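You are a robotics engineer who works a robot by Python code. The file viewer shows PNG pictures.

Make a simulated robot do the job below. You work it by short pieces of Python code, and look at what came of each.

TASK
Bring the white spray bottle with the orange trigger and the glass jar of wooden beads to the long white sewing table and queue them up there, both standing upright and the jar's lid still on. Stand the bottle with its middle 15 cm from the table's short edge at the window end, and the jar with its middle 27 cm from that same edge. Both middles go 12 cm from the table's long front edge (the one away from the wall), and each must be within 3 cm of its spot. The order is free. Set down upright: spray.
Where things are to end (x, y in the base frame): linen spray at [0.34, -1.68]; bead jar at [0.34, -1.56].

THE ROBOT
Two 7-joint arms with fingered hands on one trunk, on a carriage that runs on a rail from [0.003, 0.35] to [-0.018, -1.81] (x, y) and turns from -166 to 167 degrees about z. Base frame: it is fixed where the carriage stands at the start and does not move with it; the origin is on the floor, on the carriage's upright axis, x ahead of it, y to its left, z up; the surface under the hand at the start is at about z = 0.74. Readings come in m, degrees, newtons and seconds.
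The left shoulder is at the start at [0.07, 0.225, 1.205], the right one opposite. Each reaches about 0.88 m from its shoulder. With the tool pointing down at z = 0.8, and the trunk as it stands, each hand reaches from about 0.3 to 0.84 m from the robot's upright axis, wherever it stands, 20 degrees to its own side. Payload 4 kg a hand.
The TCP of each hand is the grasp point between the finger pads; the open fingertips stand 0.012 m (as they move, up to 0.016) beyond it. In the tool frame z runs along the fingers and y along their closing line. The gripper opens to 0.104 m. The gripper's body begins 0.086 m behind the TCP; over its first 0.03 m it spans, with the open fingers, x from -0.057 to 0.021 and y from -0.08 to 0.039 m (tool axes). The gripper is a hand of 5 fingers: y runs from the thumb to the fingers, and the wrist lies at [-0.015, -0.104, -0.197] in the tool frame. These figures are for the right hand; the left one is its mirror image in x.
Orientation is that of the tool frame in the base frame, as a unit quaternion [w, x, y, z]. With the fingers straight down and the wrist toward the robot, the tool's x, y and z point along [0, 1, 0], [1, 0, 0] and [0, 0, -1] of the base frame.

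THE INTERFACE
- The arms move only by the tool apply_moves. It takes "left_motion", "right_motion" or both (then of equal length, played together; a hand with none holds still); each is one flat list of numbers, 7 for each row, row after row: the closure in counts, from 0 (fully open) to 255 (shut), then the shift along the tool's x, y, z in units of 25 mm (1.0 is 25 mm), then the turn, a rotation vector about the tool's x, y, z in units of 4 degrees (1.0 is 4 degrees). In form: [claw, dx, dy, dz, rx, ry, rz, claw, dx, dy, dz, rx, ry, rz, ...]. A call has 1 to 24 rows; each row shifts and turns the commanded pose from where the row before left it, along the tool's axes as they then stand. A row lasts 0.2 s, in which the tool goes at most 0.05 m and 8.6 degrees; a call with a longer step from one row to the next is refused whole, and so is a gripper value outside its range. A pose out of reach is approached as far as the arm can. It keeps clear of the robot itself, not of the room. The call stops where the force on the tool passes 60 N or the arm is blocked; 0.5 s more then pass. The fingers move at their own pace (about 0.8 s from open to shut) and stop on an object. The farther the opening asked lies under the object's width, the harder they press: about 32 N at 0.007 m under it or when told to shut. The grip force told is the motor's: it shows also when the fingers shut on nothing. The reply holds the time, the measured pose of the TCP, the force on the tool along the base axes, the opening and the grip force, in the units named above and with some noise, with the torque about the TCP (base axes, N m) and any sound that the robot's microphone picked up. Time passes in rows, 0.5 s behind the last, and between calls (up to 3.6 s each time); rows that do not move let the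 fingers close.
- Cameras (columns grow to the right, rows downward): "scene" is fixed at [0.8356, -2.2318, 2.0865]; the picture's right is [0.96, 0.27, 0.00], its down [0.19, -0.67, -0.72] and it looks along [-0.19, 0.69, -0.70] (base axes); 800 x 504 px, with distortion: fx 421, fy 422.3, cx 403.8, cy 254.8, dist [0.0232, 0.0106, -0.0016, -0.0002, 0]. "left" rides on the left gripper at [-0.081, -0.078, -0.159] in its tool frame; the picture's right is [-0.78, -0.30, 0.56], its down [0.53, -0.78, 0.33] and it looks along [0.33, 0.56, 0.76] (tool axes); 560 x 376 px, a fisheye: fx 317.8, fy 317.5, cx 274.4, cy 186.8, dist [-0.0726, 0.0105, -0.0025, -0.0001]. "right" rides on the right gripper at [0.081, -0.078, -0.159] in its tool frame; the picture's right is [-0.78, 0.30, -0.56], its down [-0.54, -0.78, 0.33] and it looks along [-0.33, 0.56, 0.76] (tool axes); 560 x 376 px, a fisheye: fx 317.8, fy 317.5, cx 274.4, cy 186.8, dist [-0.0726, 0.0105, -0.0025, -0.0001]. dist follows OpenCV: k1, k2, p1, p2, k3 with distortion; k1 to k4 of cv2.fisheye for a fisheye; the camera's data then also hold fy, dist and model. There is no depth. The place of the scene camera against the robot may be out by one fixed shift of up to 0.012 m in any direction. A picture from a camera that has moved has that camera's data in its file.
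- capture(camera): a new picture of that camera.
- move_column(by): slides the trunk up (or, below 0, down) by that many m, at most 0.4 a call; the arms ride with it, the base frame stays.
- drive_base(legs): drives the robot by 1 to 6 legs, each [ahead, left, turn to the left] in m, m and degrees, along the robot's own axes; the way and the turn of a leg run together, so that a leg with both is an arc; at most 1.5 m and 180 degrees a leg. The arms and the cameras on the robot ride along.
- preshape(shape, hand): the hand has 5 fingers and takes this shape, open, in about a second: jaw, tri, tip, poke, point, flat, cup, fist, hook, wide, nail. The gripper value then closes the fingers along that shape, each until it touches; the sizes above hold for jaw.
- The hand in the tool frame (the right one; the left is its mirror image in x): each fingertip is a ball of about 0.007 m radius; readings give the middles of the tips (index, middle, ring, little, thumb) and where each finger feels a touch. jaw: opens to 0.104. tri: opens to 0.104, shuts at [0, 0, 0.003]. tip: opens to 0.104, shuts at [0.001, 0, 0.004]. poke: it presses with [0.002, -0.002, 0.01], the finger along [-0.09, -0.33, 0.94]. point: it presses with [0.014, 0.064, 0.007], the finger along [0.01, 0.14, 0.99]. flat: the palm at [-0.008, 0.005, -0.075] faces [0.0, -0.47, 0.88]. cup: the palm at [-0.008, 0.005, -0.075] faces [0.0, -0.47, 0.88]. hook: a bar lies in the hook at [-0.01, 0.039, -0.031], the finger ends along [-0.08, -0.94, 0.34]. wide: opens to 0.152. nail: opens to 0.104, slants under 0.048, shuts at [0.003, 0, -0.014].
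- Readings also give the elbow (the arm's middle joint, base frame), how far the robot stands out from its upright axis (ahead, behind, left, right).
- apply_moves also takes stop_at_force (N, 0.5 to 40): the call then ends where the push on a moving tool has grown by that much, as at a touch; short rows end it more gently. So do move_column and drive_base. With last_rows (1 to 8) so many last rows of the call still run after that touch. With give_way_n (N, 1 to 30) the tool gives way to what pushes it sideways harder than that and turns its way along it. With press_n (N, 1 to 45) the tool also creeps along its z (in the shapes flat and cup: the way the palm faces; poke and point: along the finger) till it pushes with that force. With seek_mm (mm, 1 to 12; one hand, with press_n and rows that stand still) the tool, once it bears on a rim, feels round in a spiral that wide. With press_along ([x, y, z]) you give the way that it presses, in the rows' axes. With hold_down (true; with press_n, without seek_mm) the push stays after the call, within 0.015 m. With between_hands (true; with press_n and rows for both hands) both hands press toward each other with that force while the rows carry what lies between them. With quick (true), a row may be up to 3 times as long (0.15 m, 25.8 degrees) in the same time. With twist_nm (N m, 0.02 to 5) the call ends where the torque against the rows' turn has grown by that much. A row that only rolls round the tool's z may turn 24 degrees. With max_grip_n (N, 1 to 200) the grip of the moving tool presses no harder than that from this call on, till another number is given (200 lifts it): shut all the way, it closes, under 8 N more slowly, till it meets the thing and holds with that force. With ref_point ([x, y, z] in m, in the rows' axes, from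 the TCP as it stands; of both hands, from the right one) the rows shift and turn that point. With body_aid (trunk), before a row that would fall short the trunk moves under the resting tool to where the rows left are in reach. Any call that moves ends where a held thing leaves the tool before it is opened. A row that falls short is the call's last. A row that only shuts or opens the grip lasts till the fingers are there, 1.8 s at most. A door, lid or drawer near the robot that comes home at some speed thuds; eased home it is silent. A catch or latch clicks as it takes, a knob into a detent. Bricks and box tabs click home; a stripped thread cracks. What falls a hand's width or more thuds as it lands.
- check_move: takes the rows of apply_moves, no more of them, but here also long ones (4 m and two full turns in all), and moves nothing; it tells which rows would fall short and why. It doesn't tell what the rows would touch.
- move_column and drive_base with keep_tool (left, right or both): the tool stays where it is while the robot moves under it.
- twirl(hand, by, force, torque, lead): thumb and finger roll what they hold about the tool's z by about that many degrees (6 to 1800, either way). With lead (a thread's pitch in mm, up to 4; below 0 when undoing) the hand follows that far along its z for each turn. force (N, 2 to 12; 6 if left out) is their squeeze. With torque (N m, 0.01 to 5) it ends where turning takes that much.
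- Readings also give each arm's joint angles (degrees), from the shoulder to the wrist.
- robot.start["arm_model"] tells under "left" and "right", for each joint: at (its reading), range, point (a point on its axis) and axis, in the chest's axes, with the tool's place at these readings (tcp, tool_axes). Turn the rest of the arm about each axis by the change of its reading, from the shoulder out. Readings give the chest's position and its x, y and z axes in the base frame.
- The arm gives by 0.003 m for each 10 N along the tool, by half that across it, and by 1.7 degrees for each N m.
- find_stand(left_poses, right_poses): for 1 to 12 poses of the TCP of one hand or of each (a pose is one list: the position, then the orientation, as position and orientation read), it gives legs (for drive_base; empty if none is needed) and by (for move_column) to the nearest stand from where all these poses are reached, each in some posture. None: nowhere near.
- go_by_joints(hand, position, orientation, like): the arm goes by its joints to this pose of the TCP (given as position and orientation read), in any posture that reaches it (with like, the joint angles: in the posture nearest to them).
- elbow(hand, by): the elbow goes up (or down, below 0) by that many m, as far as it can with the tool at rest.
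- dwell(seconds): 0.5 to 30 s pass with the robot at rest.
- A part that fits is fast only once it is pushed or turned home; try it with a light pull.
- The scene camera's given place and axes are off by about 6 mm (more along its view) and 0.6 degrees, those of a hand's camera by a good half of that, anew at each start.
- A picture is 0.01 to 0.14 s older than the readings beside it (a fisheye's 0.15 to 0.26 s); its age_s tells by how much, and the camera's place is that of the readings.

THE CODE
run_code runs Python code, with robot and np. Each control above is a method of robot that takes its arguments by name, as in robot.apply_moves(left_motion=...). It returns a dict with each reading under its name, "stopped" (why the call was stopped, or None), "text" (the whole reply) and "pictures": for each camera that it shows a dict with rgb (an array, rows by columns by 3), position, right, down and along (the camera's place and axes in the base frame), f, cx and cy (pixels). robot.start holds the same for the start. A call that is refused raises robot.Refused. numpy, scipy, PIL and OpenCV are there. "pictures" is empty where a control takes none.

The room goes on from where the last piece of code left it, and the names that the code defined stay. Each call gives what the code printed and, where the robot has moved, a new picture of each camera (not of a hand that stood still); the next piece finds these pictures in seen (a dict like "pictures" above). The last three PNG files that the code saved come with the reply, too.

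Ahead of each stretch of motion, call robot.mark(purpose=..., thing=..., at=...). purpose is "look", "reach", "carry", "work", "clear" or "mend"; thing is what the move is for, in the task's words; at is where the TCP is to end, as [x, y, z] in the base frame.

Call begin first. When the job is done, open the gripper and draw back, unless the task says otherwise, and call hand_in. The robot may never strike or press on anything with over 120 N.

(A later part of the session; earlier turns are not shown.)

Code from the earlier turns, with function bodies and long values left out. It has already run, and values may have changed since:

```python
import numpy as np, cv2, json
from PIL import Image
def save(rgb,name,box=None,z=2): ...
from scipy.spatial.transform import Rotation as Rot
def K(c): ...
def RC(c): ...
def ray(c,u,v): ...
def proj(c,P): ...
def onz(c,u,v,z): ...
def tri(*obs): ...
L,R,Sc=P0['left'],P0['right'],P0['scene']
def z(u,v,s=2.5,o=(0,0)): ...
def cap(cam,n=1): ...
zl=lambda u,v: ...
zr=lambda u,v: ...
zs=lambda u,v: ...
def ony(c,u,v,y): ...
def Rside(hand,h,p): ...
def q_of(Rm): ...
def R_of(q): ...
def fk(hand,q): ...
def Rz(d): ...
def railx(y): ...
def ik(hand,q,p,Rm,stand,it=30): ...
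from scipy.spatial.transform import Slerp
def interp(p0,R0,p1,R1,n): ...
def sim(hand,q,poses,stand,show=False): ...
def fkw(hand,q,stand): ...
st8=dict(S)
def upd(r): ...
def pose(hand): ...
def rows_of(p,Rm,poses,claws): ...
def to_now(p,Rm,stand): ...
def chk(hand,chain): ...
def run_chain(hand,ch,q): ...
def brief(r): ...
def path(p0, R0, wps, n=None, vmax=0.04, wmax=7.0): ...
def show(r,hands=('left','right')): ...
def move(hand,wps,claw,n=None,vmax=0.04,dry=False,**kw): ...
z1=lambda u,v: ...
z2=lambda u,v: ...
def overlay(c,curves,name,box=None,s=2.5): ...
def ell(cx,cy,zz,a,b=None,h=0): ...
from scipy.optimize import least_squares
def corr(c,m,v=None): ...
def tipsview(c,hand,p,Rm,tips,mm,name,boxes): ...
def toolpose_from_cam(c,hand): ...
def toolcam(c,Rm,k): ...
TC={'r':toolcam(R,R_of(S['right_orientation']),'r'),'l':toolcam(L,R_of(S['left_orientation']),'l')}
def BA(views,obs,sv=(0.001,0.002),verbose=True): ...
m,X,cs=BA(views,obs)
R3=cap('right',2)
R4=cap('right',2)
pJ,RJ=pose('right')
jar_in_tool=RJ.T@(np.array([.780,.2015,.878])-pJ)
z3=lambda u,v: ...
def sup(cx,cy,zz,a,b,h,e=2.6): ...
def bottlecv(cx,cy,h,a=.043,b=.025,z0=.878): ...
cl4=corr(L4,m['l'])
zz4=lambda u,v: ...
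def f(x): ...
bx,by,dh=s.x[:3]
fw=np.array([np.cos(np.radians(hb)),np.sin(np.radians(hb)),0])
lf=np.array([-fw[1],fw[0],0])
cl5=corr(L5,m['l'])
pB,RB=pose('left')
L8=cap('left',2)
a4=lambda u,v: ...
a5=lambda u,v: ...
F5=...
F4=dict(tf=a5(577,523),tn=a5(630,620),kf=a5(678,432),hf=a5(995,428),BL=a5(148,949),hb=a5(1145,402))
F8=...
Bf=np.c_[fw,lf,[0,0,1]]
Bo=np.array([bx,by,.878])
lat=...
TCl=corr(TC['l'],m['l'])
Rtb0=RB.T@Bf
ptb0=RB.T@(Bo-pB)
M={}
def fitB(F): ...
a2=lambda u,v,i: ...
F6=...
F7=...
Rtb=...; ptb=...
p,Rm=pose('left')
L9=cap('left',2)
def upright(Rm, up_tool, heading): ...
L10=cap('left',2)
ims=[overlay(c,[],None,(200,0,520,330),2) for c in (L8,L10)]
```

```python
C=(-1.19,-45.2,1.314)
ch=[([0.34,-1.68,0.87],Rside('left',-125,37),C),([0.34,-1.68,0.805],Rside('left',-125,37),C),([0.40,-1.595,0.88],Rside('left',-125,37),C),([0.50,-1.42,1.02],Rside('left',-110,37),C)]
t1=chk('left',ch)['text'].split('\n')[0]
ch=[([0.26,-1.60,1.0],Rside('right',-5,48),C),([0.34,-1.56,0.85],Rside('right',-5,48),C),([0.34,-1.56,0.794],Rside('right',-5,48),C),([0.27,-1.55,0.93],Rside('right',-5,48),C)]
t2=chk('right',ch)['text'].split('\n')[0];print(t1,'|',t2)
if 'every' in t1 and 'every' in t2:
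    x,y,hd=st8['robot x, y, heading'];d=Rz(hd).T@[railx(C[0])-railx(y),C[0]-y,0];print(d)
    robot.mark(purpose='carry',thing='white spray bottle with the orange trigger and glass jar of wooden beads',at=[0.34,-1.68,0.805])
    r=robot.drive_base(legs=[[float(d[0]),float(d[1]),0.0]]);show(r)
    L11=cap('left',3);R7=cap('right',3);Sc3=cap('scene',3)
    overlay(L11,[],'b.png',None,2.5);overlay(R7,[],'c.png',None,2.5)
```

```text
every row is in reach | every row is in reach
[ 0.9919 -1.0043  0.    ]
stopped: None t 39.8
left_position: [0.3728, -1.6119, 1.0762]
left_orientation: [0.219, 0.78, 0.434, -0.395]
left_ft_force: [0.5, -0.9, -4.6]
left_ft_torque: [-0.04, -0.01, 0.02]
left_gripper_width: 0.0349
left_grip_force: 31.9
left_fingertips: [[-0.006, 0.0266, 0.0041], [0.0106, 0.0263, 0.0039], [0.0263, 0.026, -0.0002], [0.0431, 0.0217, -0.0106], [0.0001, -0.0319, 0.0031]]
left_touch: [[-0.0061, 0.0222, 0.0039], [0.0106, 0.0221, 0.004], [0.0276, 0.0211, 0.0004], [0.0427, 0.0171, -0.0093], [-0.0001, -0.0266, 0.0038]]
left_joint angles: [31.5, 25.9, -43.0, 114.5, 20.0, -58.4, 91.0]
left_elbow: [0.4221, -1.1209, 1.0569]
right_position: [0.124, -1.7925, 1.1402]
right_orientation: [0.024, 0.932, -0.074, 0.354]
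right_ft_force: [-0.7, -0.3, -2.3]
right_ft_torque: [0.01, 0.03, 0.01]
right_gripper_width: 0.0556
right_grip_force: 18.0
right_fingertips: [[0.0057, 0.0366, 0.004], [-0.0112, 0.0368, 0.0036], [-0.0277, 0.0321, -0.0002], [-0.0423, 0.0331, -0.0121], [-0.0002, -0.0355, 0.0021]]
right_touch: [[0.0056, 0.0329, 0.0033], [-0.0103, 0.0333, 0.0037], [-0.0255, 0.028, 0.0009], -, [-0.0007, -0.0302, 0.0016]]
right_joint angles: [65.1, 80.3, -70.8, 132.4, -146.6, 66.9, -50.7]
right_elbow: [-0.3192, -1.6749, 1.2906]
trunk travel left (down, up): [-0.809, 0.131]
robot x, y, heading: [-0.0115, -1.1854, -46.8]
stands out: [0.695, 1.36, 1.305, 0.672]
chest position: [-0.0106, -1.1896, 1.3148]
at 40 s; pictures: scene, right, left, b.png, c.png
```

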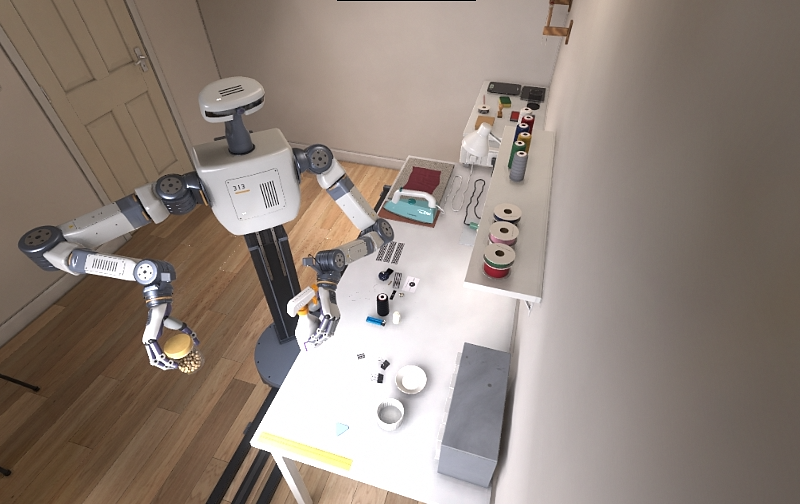

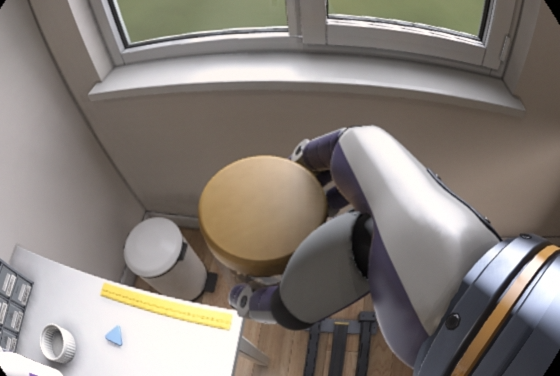

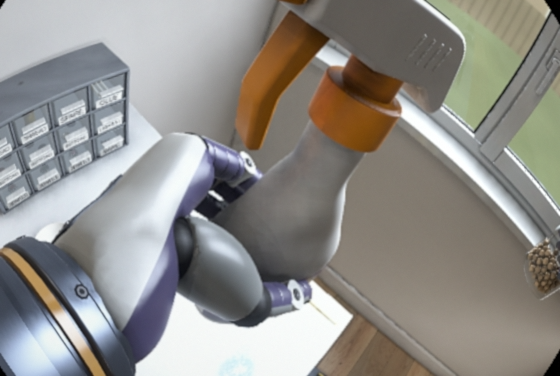

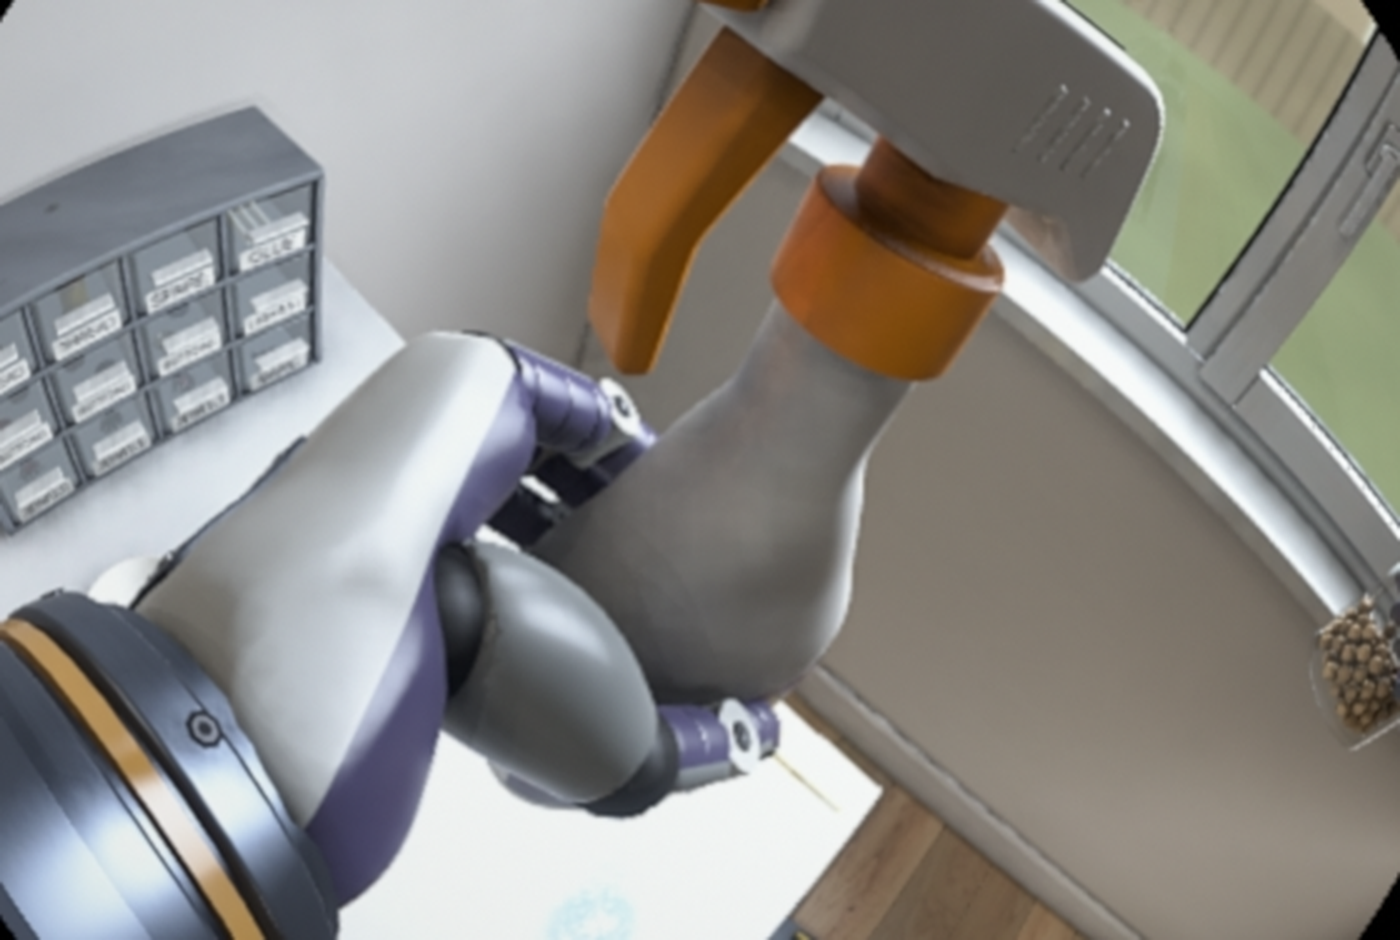

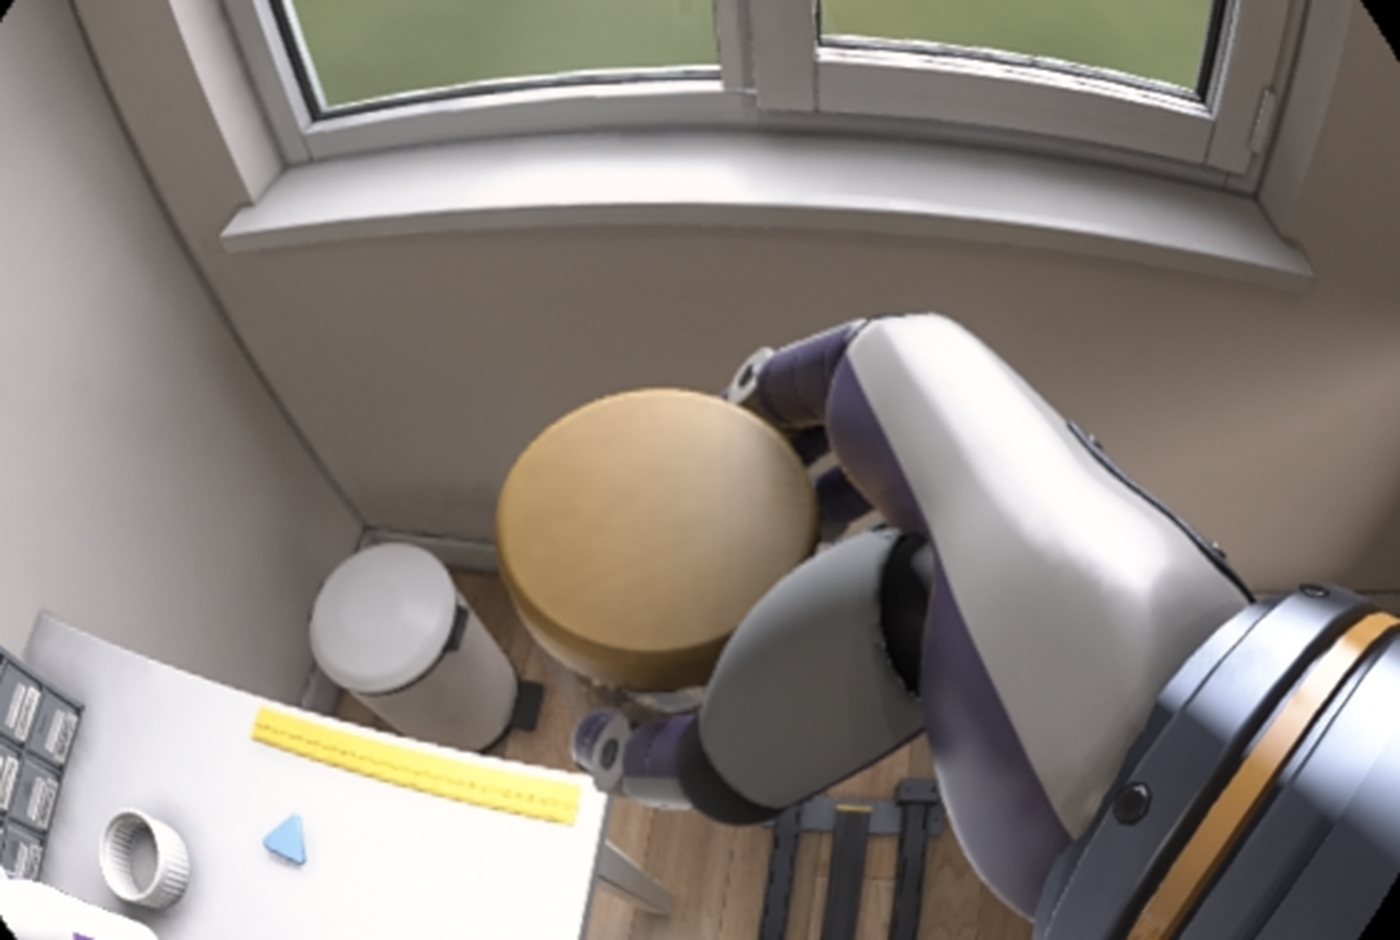

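```python
cl11=corr(L11,m['l']);c7=corr(R7,m['r'])
print('corner',onz(cl11,*z(882,790),.74),tri((cl11,*z(882,790)),(Sc,*z(80,852,4,(230,230)))))
print('front edge',onz(cl11,*z(770,935),.74),onz(c7,*z(607,800),.74),onz(c7,*z(581,935),.74))
print('short edge',onz(cl11,*z(785,703),.74),onz(c7,*z(45,612),.74),onz(c7,*z(300,708),.74),onz(c7,*z(585,775),.74))
print('ruler',tri((c7,*z(573,825)),(Sc,*z(135,808,4,(230,230)))),tri((c7,*z(251,739)),(Sc,*z(492,922,4,(230,230)))))
print('chalk',tri((c7,*z(289,843)),(Sc,*z(445,795,4,(230,230)))),onz(c7,*z(289,843),.745))
F11=dict(tf=z(588,318),tn=z(616,368),kf=z(607,198),rf=z(727,28),g1t=z(1064,86),g1b=z(1015,153),g4t=z(1127,121),g4b=z(1087,176),hb=z(1086,280))
Rtb,ptb=fitB(F11)
p,Rm=pose('left');print('bottle up in world',Rm@Rtb[:,2],'base',p+Rm@ptb)
overlay(L11,[],'b.png',(180,0,520,340),4)
```

```text
corner [ 0.2267 -1.8374  0.74  ] (array([ 0.2263, -1.8354,  0.7439]), [0.0013, 0.0013])
front edge [ 0.2275 -1.6879  0.74  ] [ 0.2214 -1.8209  0.74  ] [ 0.2221 -1.7116  0.74  ]
short edge [ 0.3299 -1.8406  0.74  ] [ 0.9704 -1.8514  0.74  ] [ 0.5104 -1.8428  0.74  ] [ 0.2416 -1.8381  0.74  ]
ruler (array([ 0.2451, -1.7945,  0.739 ]), [0.0029, 0.0029]) (array([ 0.553 , -1.7995,  0.7424]), [0.0003, 0.0003])
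chalk (array([ 0.4819, -1.7185,  0.7412]), [0.0006, 0.0006]) [ 0.479 -1.719  0.745]
shift [ 0.0005  0.0024 -0.0002] rot in bottle axes (fw,left,up) deg [ 0.513  -9.8292  0.8229] rms 1.41
bottle up in world [-0.0177 -0.0154  0.9997] base [ 0.3747 -1.6107  1.0109]
at 40 s; pictures: b.png
```

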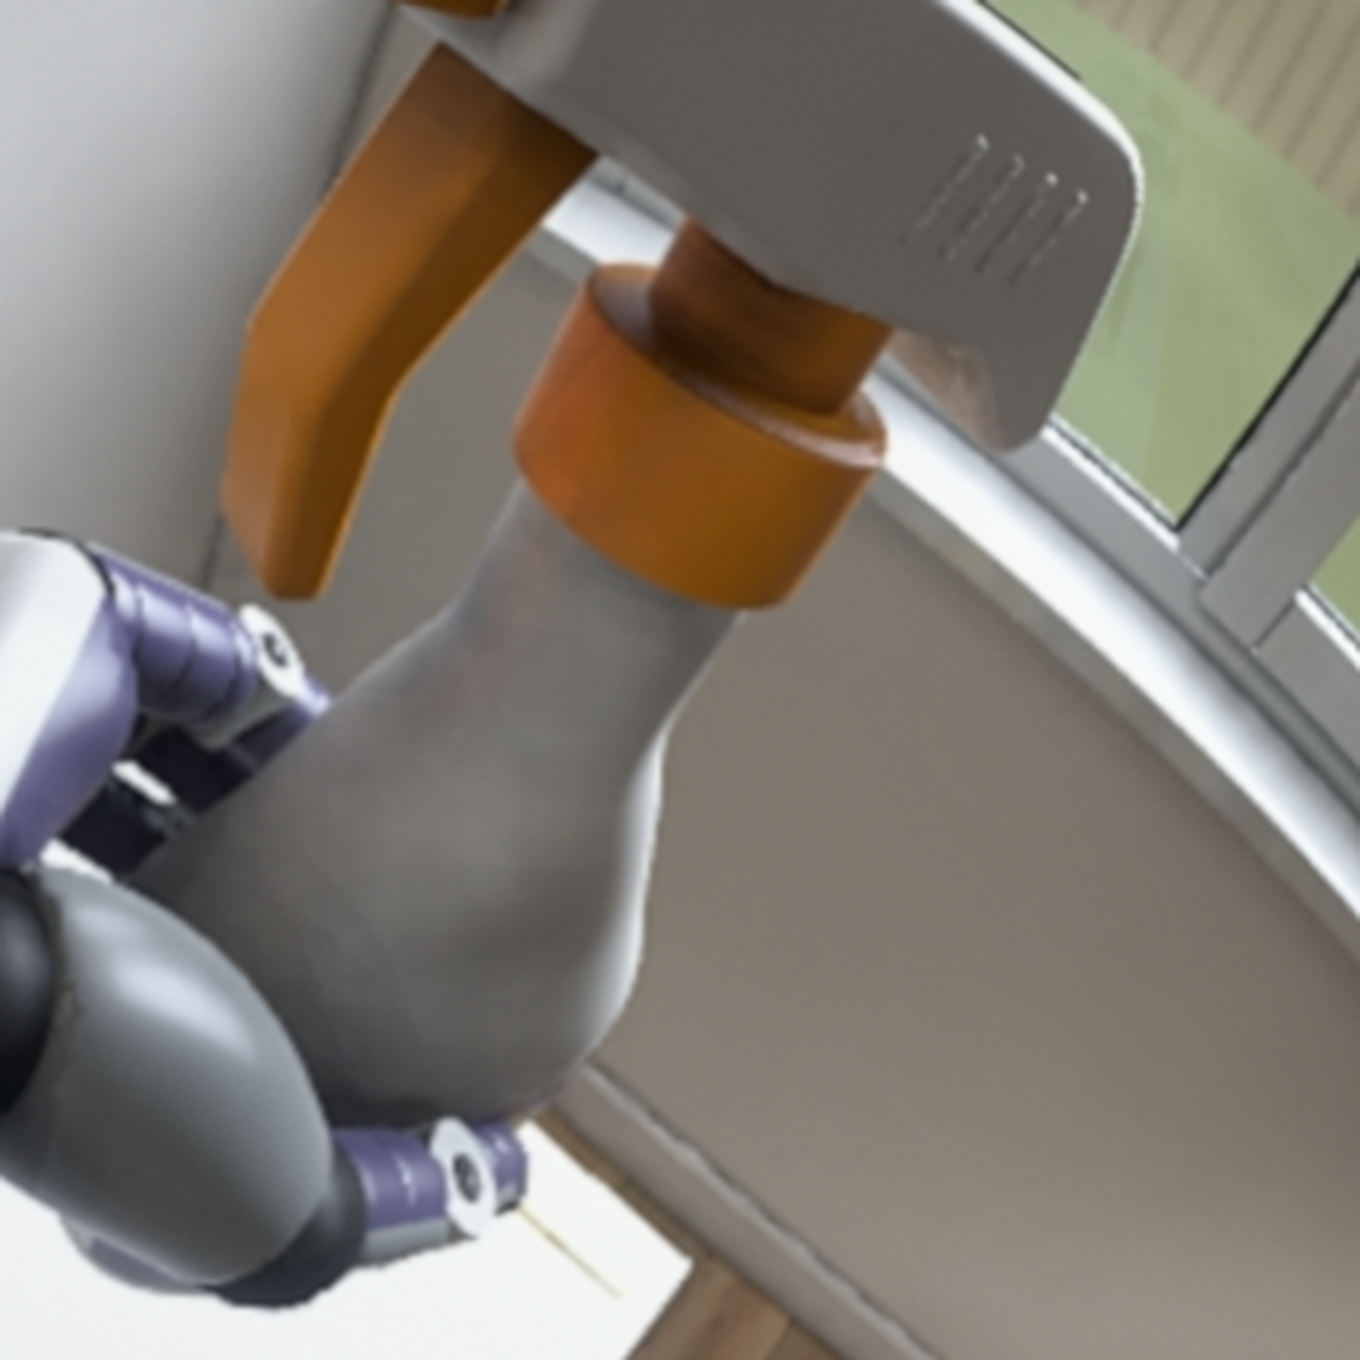

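```python
base_t=ptb+Rtb@[-0.003,0,0]
Rp=Rside('left',-125,35.2);print('up',Rp@Rtb[:,2])
spotB=np.array([0.343,-1.684,0.74]);Pp=spotB-Rp@base_t;print(Pp)
robot.mark(purpose='carry',thing='white spray bottle with the orange trigger',at=Pp.tolist())
r=move('left',[(Pp+[0.003,0.006,0.08],Rp),(Pp+[0,0,0.012],Rp)],255,n=12)
L12=cap('left',2);Sc4=cap('scene',2)
overlay(L12,[],'b.png',(180,0,520,376),3.5)
overlay(Sc4,[ell(*spotB,.03),ell(.343,-1.564,.74,.03)],'a.png',(230,290,430,480),5)
```

```text
up [-0.0083  0.0024  1.    ]
[ 0.34   -1.6865  0.8053]
12 rows: every row is in reach
stopped: None t 43.3
left_position: [0.3415, -1.688, 0.8202]
left_orientation: [0.214, 0.787, 0.411, -0.408]
left_ft_force: [0.7, 0.1, -5.0]
left_ft_torque: [-0.05, 0.02, 0.02]
left_gripper_width: 0.0349
left_grip_force: 31.7
left_fingertips: [[-0.006, 0.0266, 0.0041], [0.0106, 0.0263, 0.0039], [0.0263, 0.026, -0.0002], [0.0439, 0.0226, -0.0129], [0.0001, -0.0319, 0.0031]]
left_touch: [[-0.0063, 0.0216, 0.0041], [0.0117, 0.022, 0.0047], [0.0268, 0.0219, 0.0011], [0.0427, 0.0172, -0.0124], [0.0009, -0.0264, 0.003]]
left_joint angles: [25.0, 7.2, -49.6, 64.0, 7.5, -14.9, 85.1]
left_elbow: [0.3245, -1.1819, 1.0117]
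left joints allow a turn about the tool's z of: [60.0, -120.0]
trunk travel left (down, up): [-0.809, 0.131]
robot x, y, heading: [-0.0117, -1.1852, -46.8]
stands out: [0.696, 1.36, 1.305, 0.672]
chest position: [-0.0107, -1.1901, 1.3151]
at 43 s; pictures: scene, left, b.png, a.png
```

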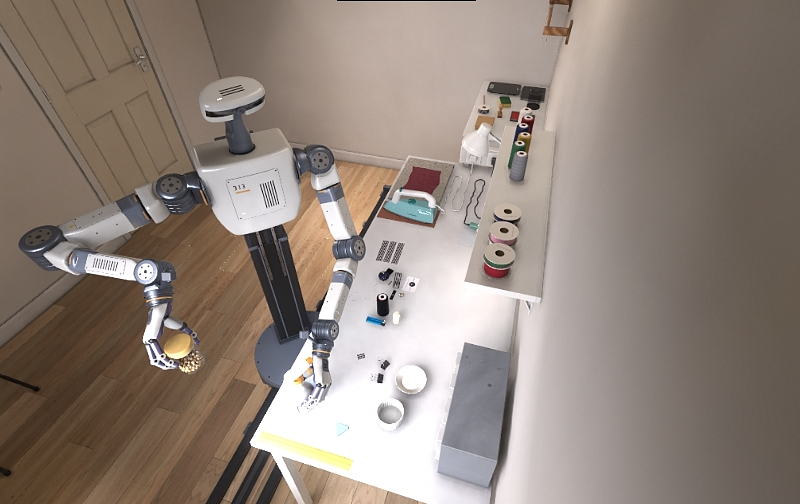

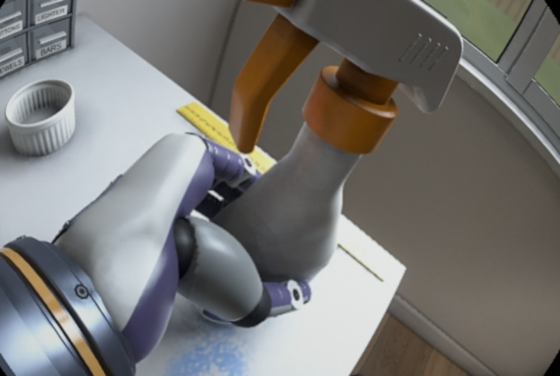

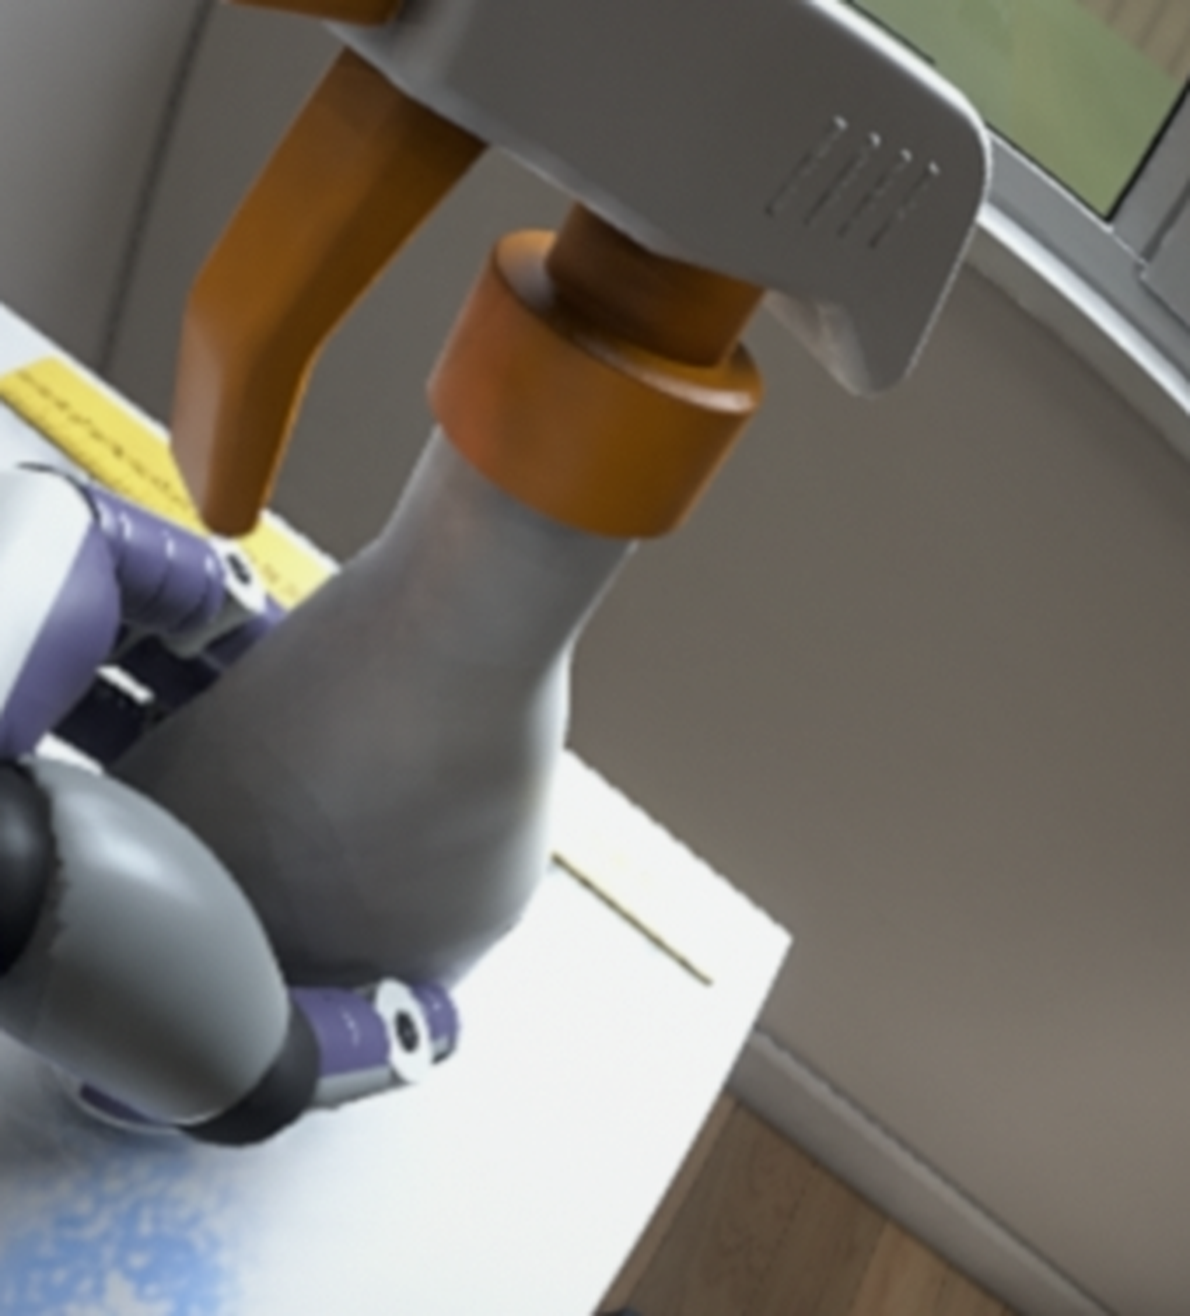

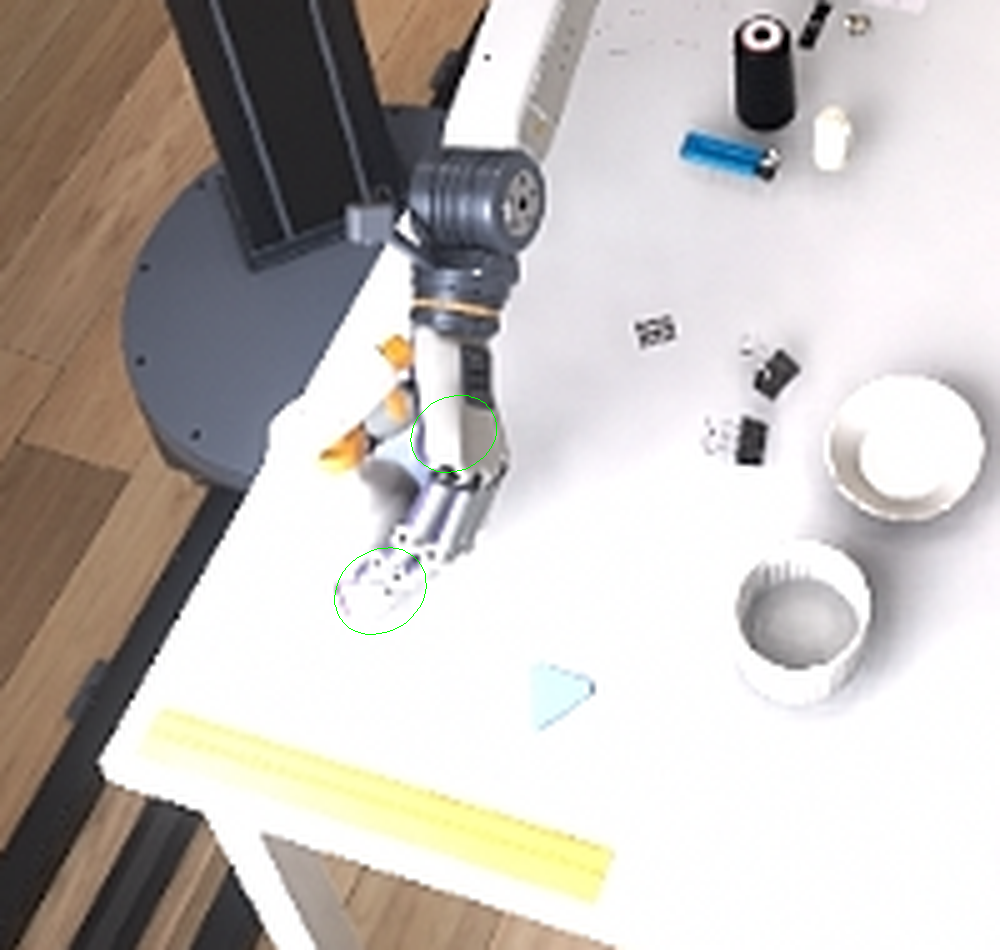

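```python
b3=lambda u,v:z(u,v,3.5,(180,0))
F12=dict(tf=b3(170,440),tn=b3(207,526),kf=b3(186,305),rf=b3(346,47),g1t=b3(840,120),g1b=b3(769,213),g4t=b3(935,166),g4b=b3(874,248),hb=b3(870,393),BL=b3(80,1087))
Rtb,ptb=fitB(F12);p,Rm=pose('left');base_t=ptb+Rtb@[-0.003,0,0]
print('up',Rm@Rtb[:,2],'base',p+Rm@base_t)
cl12=corr(L12,m['l']);print('corner',onz(cl12,*b3(792,938),.74),'blue',onz(cl12,*b3(120,1260),.74),onz(cl11,*z(592,918),.74))
Rn=upright(Rm,Rtb[:,2],-125);print('correction deg',np.degrees(Rot.from_matrix(Rn@Rm.T).as_rotvec()))
Pn=spotB-Rn@base_t;print(Pn)
ps=[(p+(Pn+[0,0,.009]-p)*t,Slerp([0,1],Rot.from_matrix([Rm,Rn]))(t).as_matrix()) for t in (.5,1)]+[(Pn+[0,0,zz],Rn) for zz in np.arange(.0072,-.011,-.0018)]
r=robot.apply_moves(left_motion=rows_of(p,Rm,ps,255),stop_at_force=3.5);show(r,('left',))
L13=cap('left',2);overlay(L13,[],'b.png',(180,0,520,376),3.5)
```

```text
shift [ 0.0016  0.0015 -0.0006] rot in bottle axes (fw,left,up) deg [  0.3055 -10.7594   0.842 ] rms 1.92
up [0.0031 0.0153 0.9999] base [ 0.3436 -1.6851  0.7542]
corner [ 0.2251 -1.8324  0.74  ] blue [ 0.323  -1.6244  0.74  ] [ 0.3237 -1.6165  0.74  ]
correction deg [ 0.874  -0.1795 -0.0007]
[ 0.3407 -1.6879  0.8059]
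stopped: stopped in row 10 (left hand): the force on the tool changed by as much as was asked; the commanded pose now lies on the row's line, as far along as the tool got t 45.8
left_position: [0.3397, -1.6859, 0.8049]
left_orientation: [0.21, 0.789, 0.413, -0.404]
left_ft_force: [0.6, 0.4, -2.3]
left_ft_torque: [-0.09, -0.06, 0.01]
left_gripper_width: 0.0349
left_grip_force: 32.1
left_fingertips: [[-0.006, 0.0266, 0.0041], [0.0106, 0.0263, 0.0039], [0.0263, 0.026, -0.0002], [0.0439, 0.0226, -0.0129], [0.0001, -0.0319, 0.0031]]
left_touch: [[-0.0056, 0.0221, 0.0036], [0.0104, 0.0212, 0.0043], [0.0268, 0.0213, 0.0011], [0.0424, 0.0182, -0.0121], [0.0002, -0.0268, 0.0025]]
left_joint angles: [24.8, 6.0, -49.4, 60.7, 6.9, -13.0, 84.4]
left_elbow: [0.3232, -1.1844, 1.0108]
left joints allow a turn about the tool's z of: [60.0, -70.0]
trunk travel left (down, up): [-0.81, 0.13]
robot x, y, heading: [-0.0117, -1.1852, -46.8]
stands out: [0.696, 1.36, 1.305, 0.672]
chest position: [-0.0108, -1.1897, 1.3151]
stopped in row 10 (left hand): the force on the tool changed by as much as was asked; the commanded pose now lies on the row's line, as far along as the tool got
at 46 s; pictures: scene, left, b.png
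```

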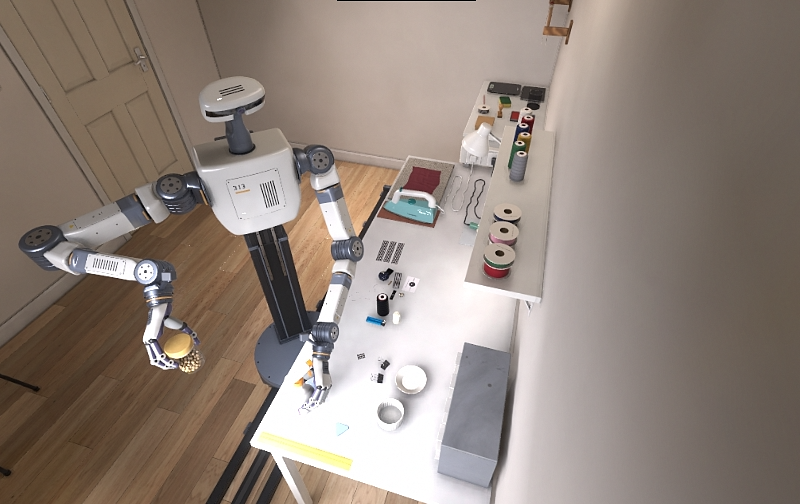

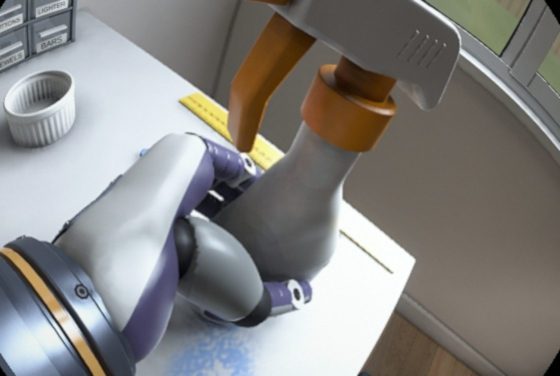

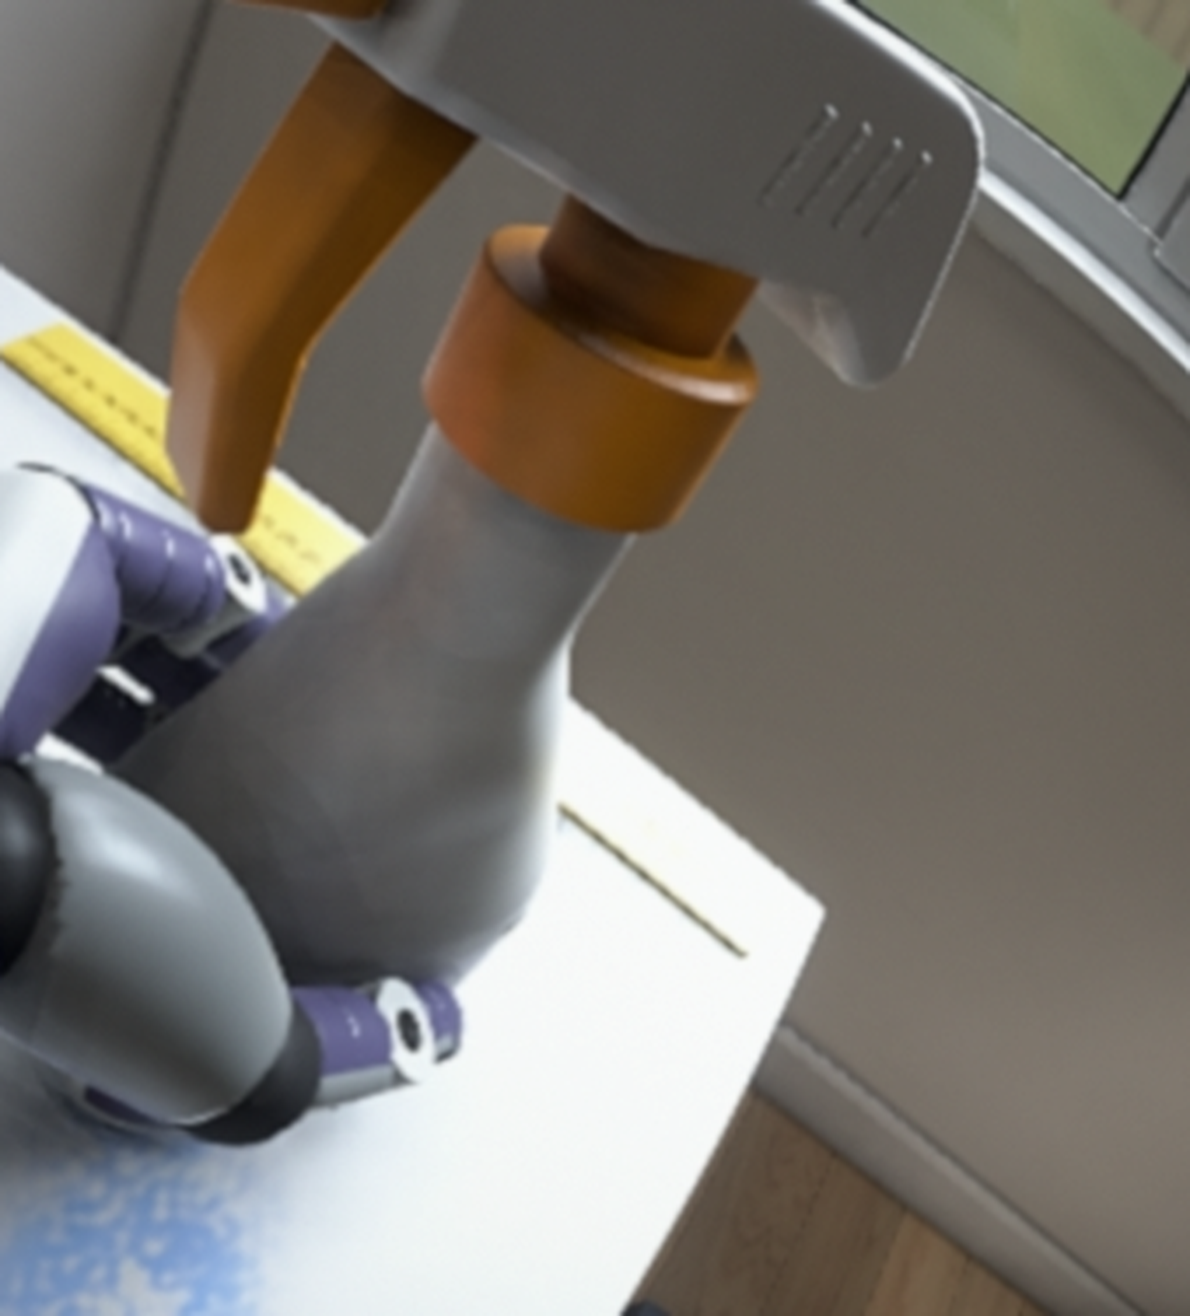

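```python
p,Rm=pose('left')
robot.mark(purpose='clear',thing='white spray bottle with the orange trigger',at=[0.50,-1.43,1.02])
ps=[(p+[0,0,-.0007],Rm)]*4
r=robot.apply_moves(left_motion=rows_of(p,Rm,ps,[160,120,70,20]));show(r,('left',))
L14=cap('left',2);overlay(L14,[],'b.png',(180,0,520,376),3.5)
```

```text
stopped: None t 47.7
left_position: [0.339, -1.6866, 0.8041]
left_orientation: [0.21, 0.79, 0.413, -0.402]
left_ft_force: [0.5, 0.2, 0.3]
left_mean force: [-0.06, 0.13, -0.2]
left_ft_torque: [0.01, -0.02, -0.05]
left_gripper_width: 0.0965
left_grip_force: 0.0
left_fingertips: [[-0.0057, 0.0551, 0.0039], [0.0112, 0.0545, 0.0045], [0.0272, 0.0563, -0.0007], [0.0426, 0.0541, -0.0176], [0.0009, -0.0542, 0.0038]]
left_joint angles: [24.9, 5.7, -49.4, 60.2, 6.9, -12.9, 84.3]
left_elbow: [0.3203, -1.1864, 1.0109]
left joints allow a turn about the tool's z of: [60.0, -70.0]
trunk travel left (down, up): [-0.81, 0.13]
robot x, y, heading: [-0.0117, -1.1852, -46.8]
stands out: [0.696, 1.36, 1.305, 0.672]
chest position: [-0.0097, -1.1896, 1.315]
at 48 s; pictures: scene, left, b.png
```

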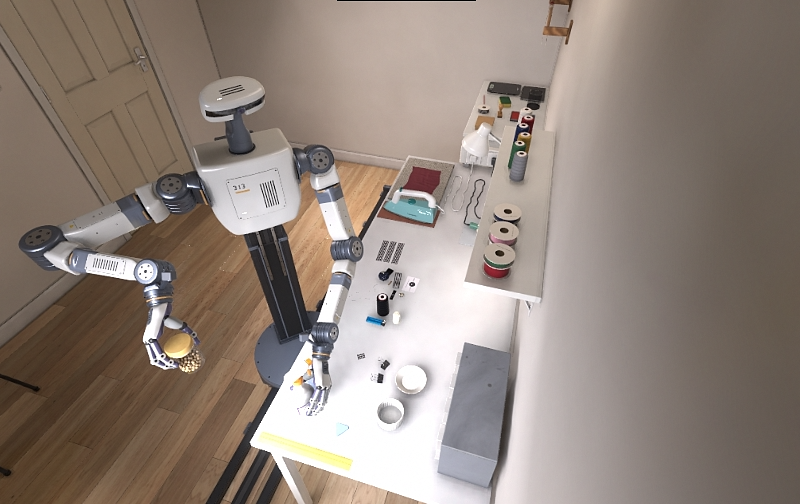

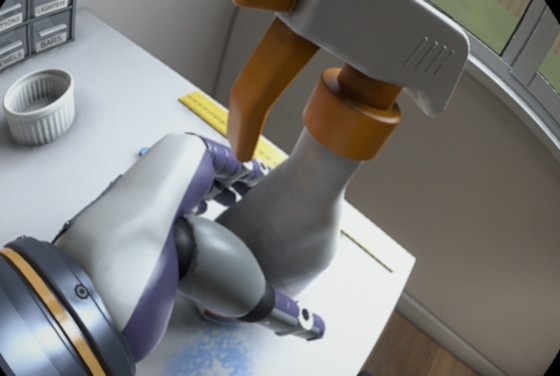

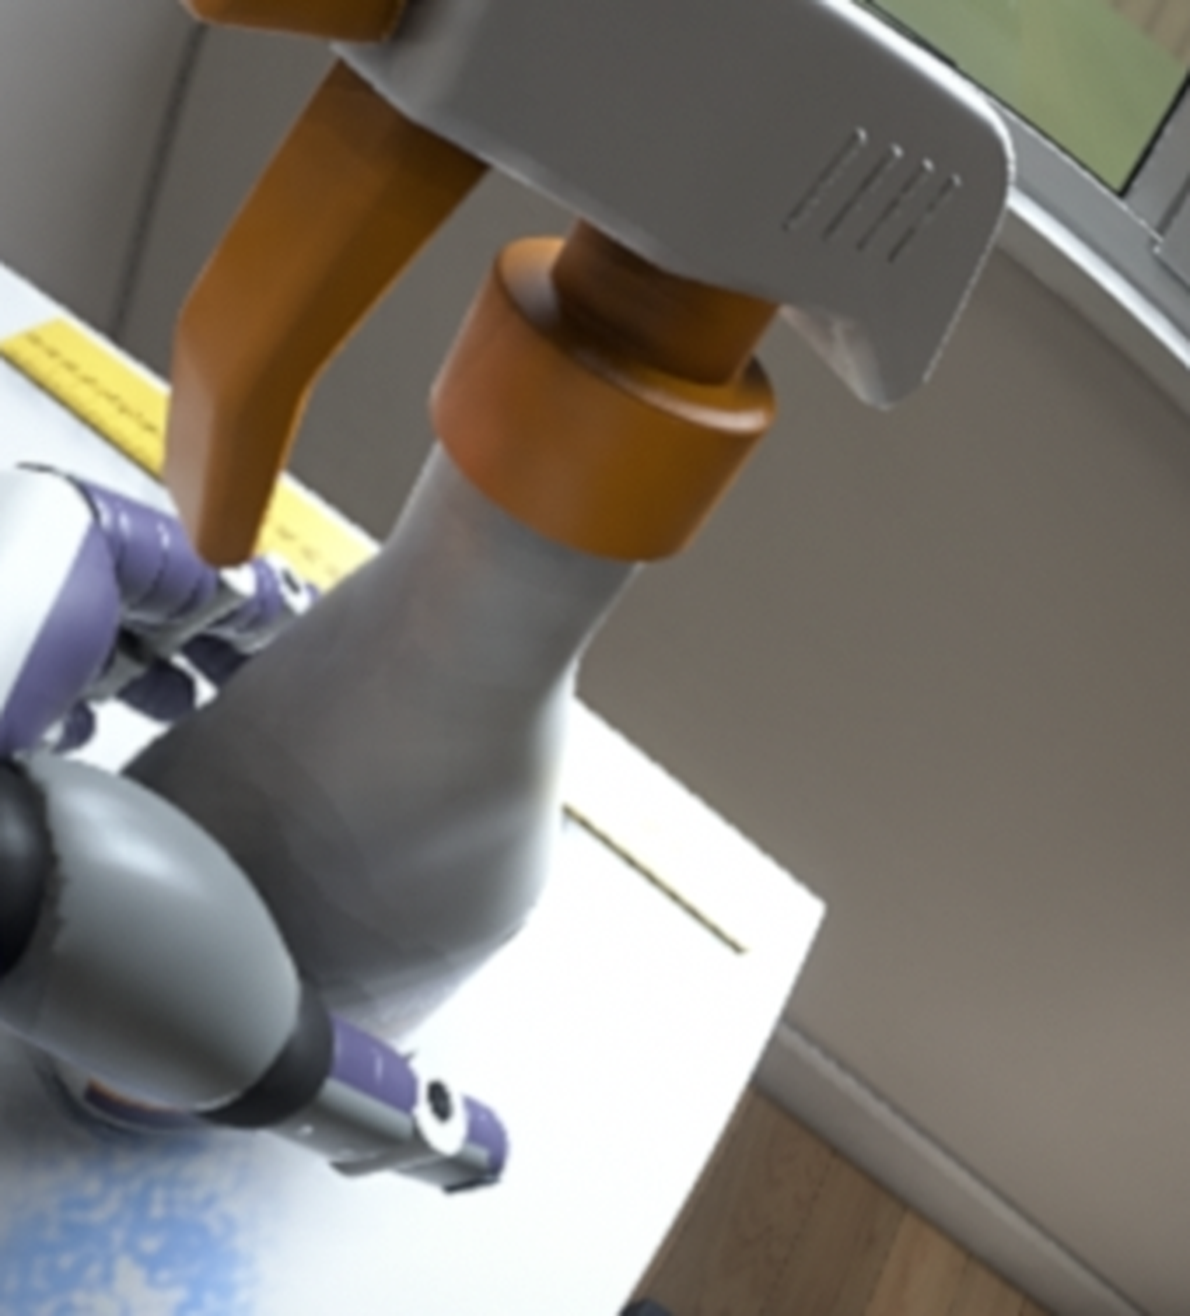

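```python
R8=cap('right',3)
TCr=corr(TC['r'],m['r'])
def lidpts(c):
    hsv=cv2.cvtColor(c['rgb'],cv2.COLOR_RGB2HSV)
    mk=((hsv[...,0]>10)&(hsv[...,0]<26)&(hsv[...,1]>85)).astype(np.uint8);mk[:150]=0;mk[280:]=0;mk[:,:185]=0;mk[:,335:]=0
    n,lab=cv2.connectedComponents(mk);mk=(lab==lab[210,240]).astype(np.uint8)
    ct=max(cv2.findContours(mk,cv2.RETR_EXTERNAL,cv2.CHAIN_APPROX_NONE)[0],key=len)[:,0].astype(float)
    return ct
Rtj0=RJ.T@Rz(48);ptj0=jar_in_tool   # jar frame (fw,left,up) in the tool frame
def jarcurves(x):
    Rr=Rtj0@Rot.from_rotvec(np.radians([x[0],x[1],0])).as_matrix();piv=np.array([0,0,0.003]);po=piv+Rr@Rtj0.T@(ptj0-piv)+Rtj0@x[2:5]
    return Rr,po,[ell(0,0,zz,rr)@Rr.T+po for zz,rr in ((.098,.032),(.081,.032),(0,.031))]
def fitJ(c):
    ct=lidpts(c);ct=ct[(ct[:,1]<205)|((ct[:,0]<250)&(ct[:,1]<268))]
    def f(x):
        cvs=jarcurves(x)[2];h=cv2.convexHull(proj(TCr,np.r_[cvs[0],cvs[1]]).astype(np.float32))
        return np.r_[[cv2.pointPolygonTest(h,(float(u),float(v)),True)-0.5 for u,v in ct[::3]],x[2:5]/0.0004]
    s=least_squares(f,np.zeros(5)+[.5,.5,1e-4,1e-4,1e-4],x_scale=[1,1,.001,.001,.001],diff_step=.05,loss='soft_l1');return s.x,np.sqrt(np.mean(s.fun**2))
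ims=[]
for c in (R3,R4,R8):
    x,e=fitJ(c);print(x,e);cc=dict(TCr);cc['rgb']=c['rgb'];ims.append(np.array(overlay(cc,jarcurves(x)[2],None,(180,140,340,330),3.5)))
Image.fromarray(np.hstack(ims)).save('a.png')
xj=x
```

```text
[-1.7409  0.9826 -0.0005  0.0009 -0.0001] 1.7392455241469993
[-0.1137  0.3621 -0.0008  0.0008  0.0011] 1.9821695869989409
[-4.9248 59.7994 -0.0007  0.0002 -0.0057] 6.491587045636878
at 48 s; pictures: a.png
```

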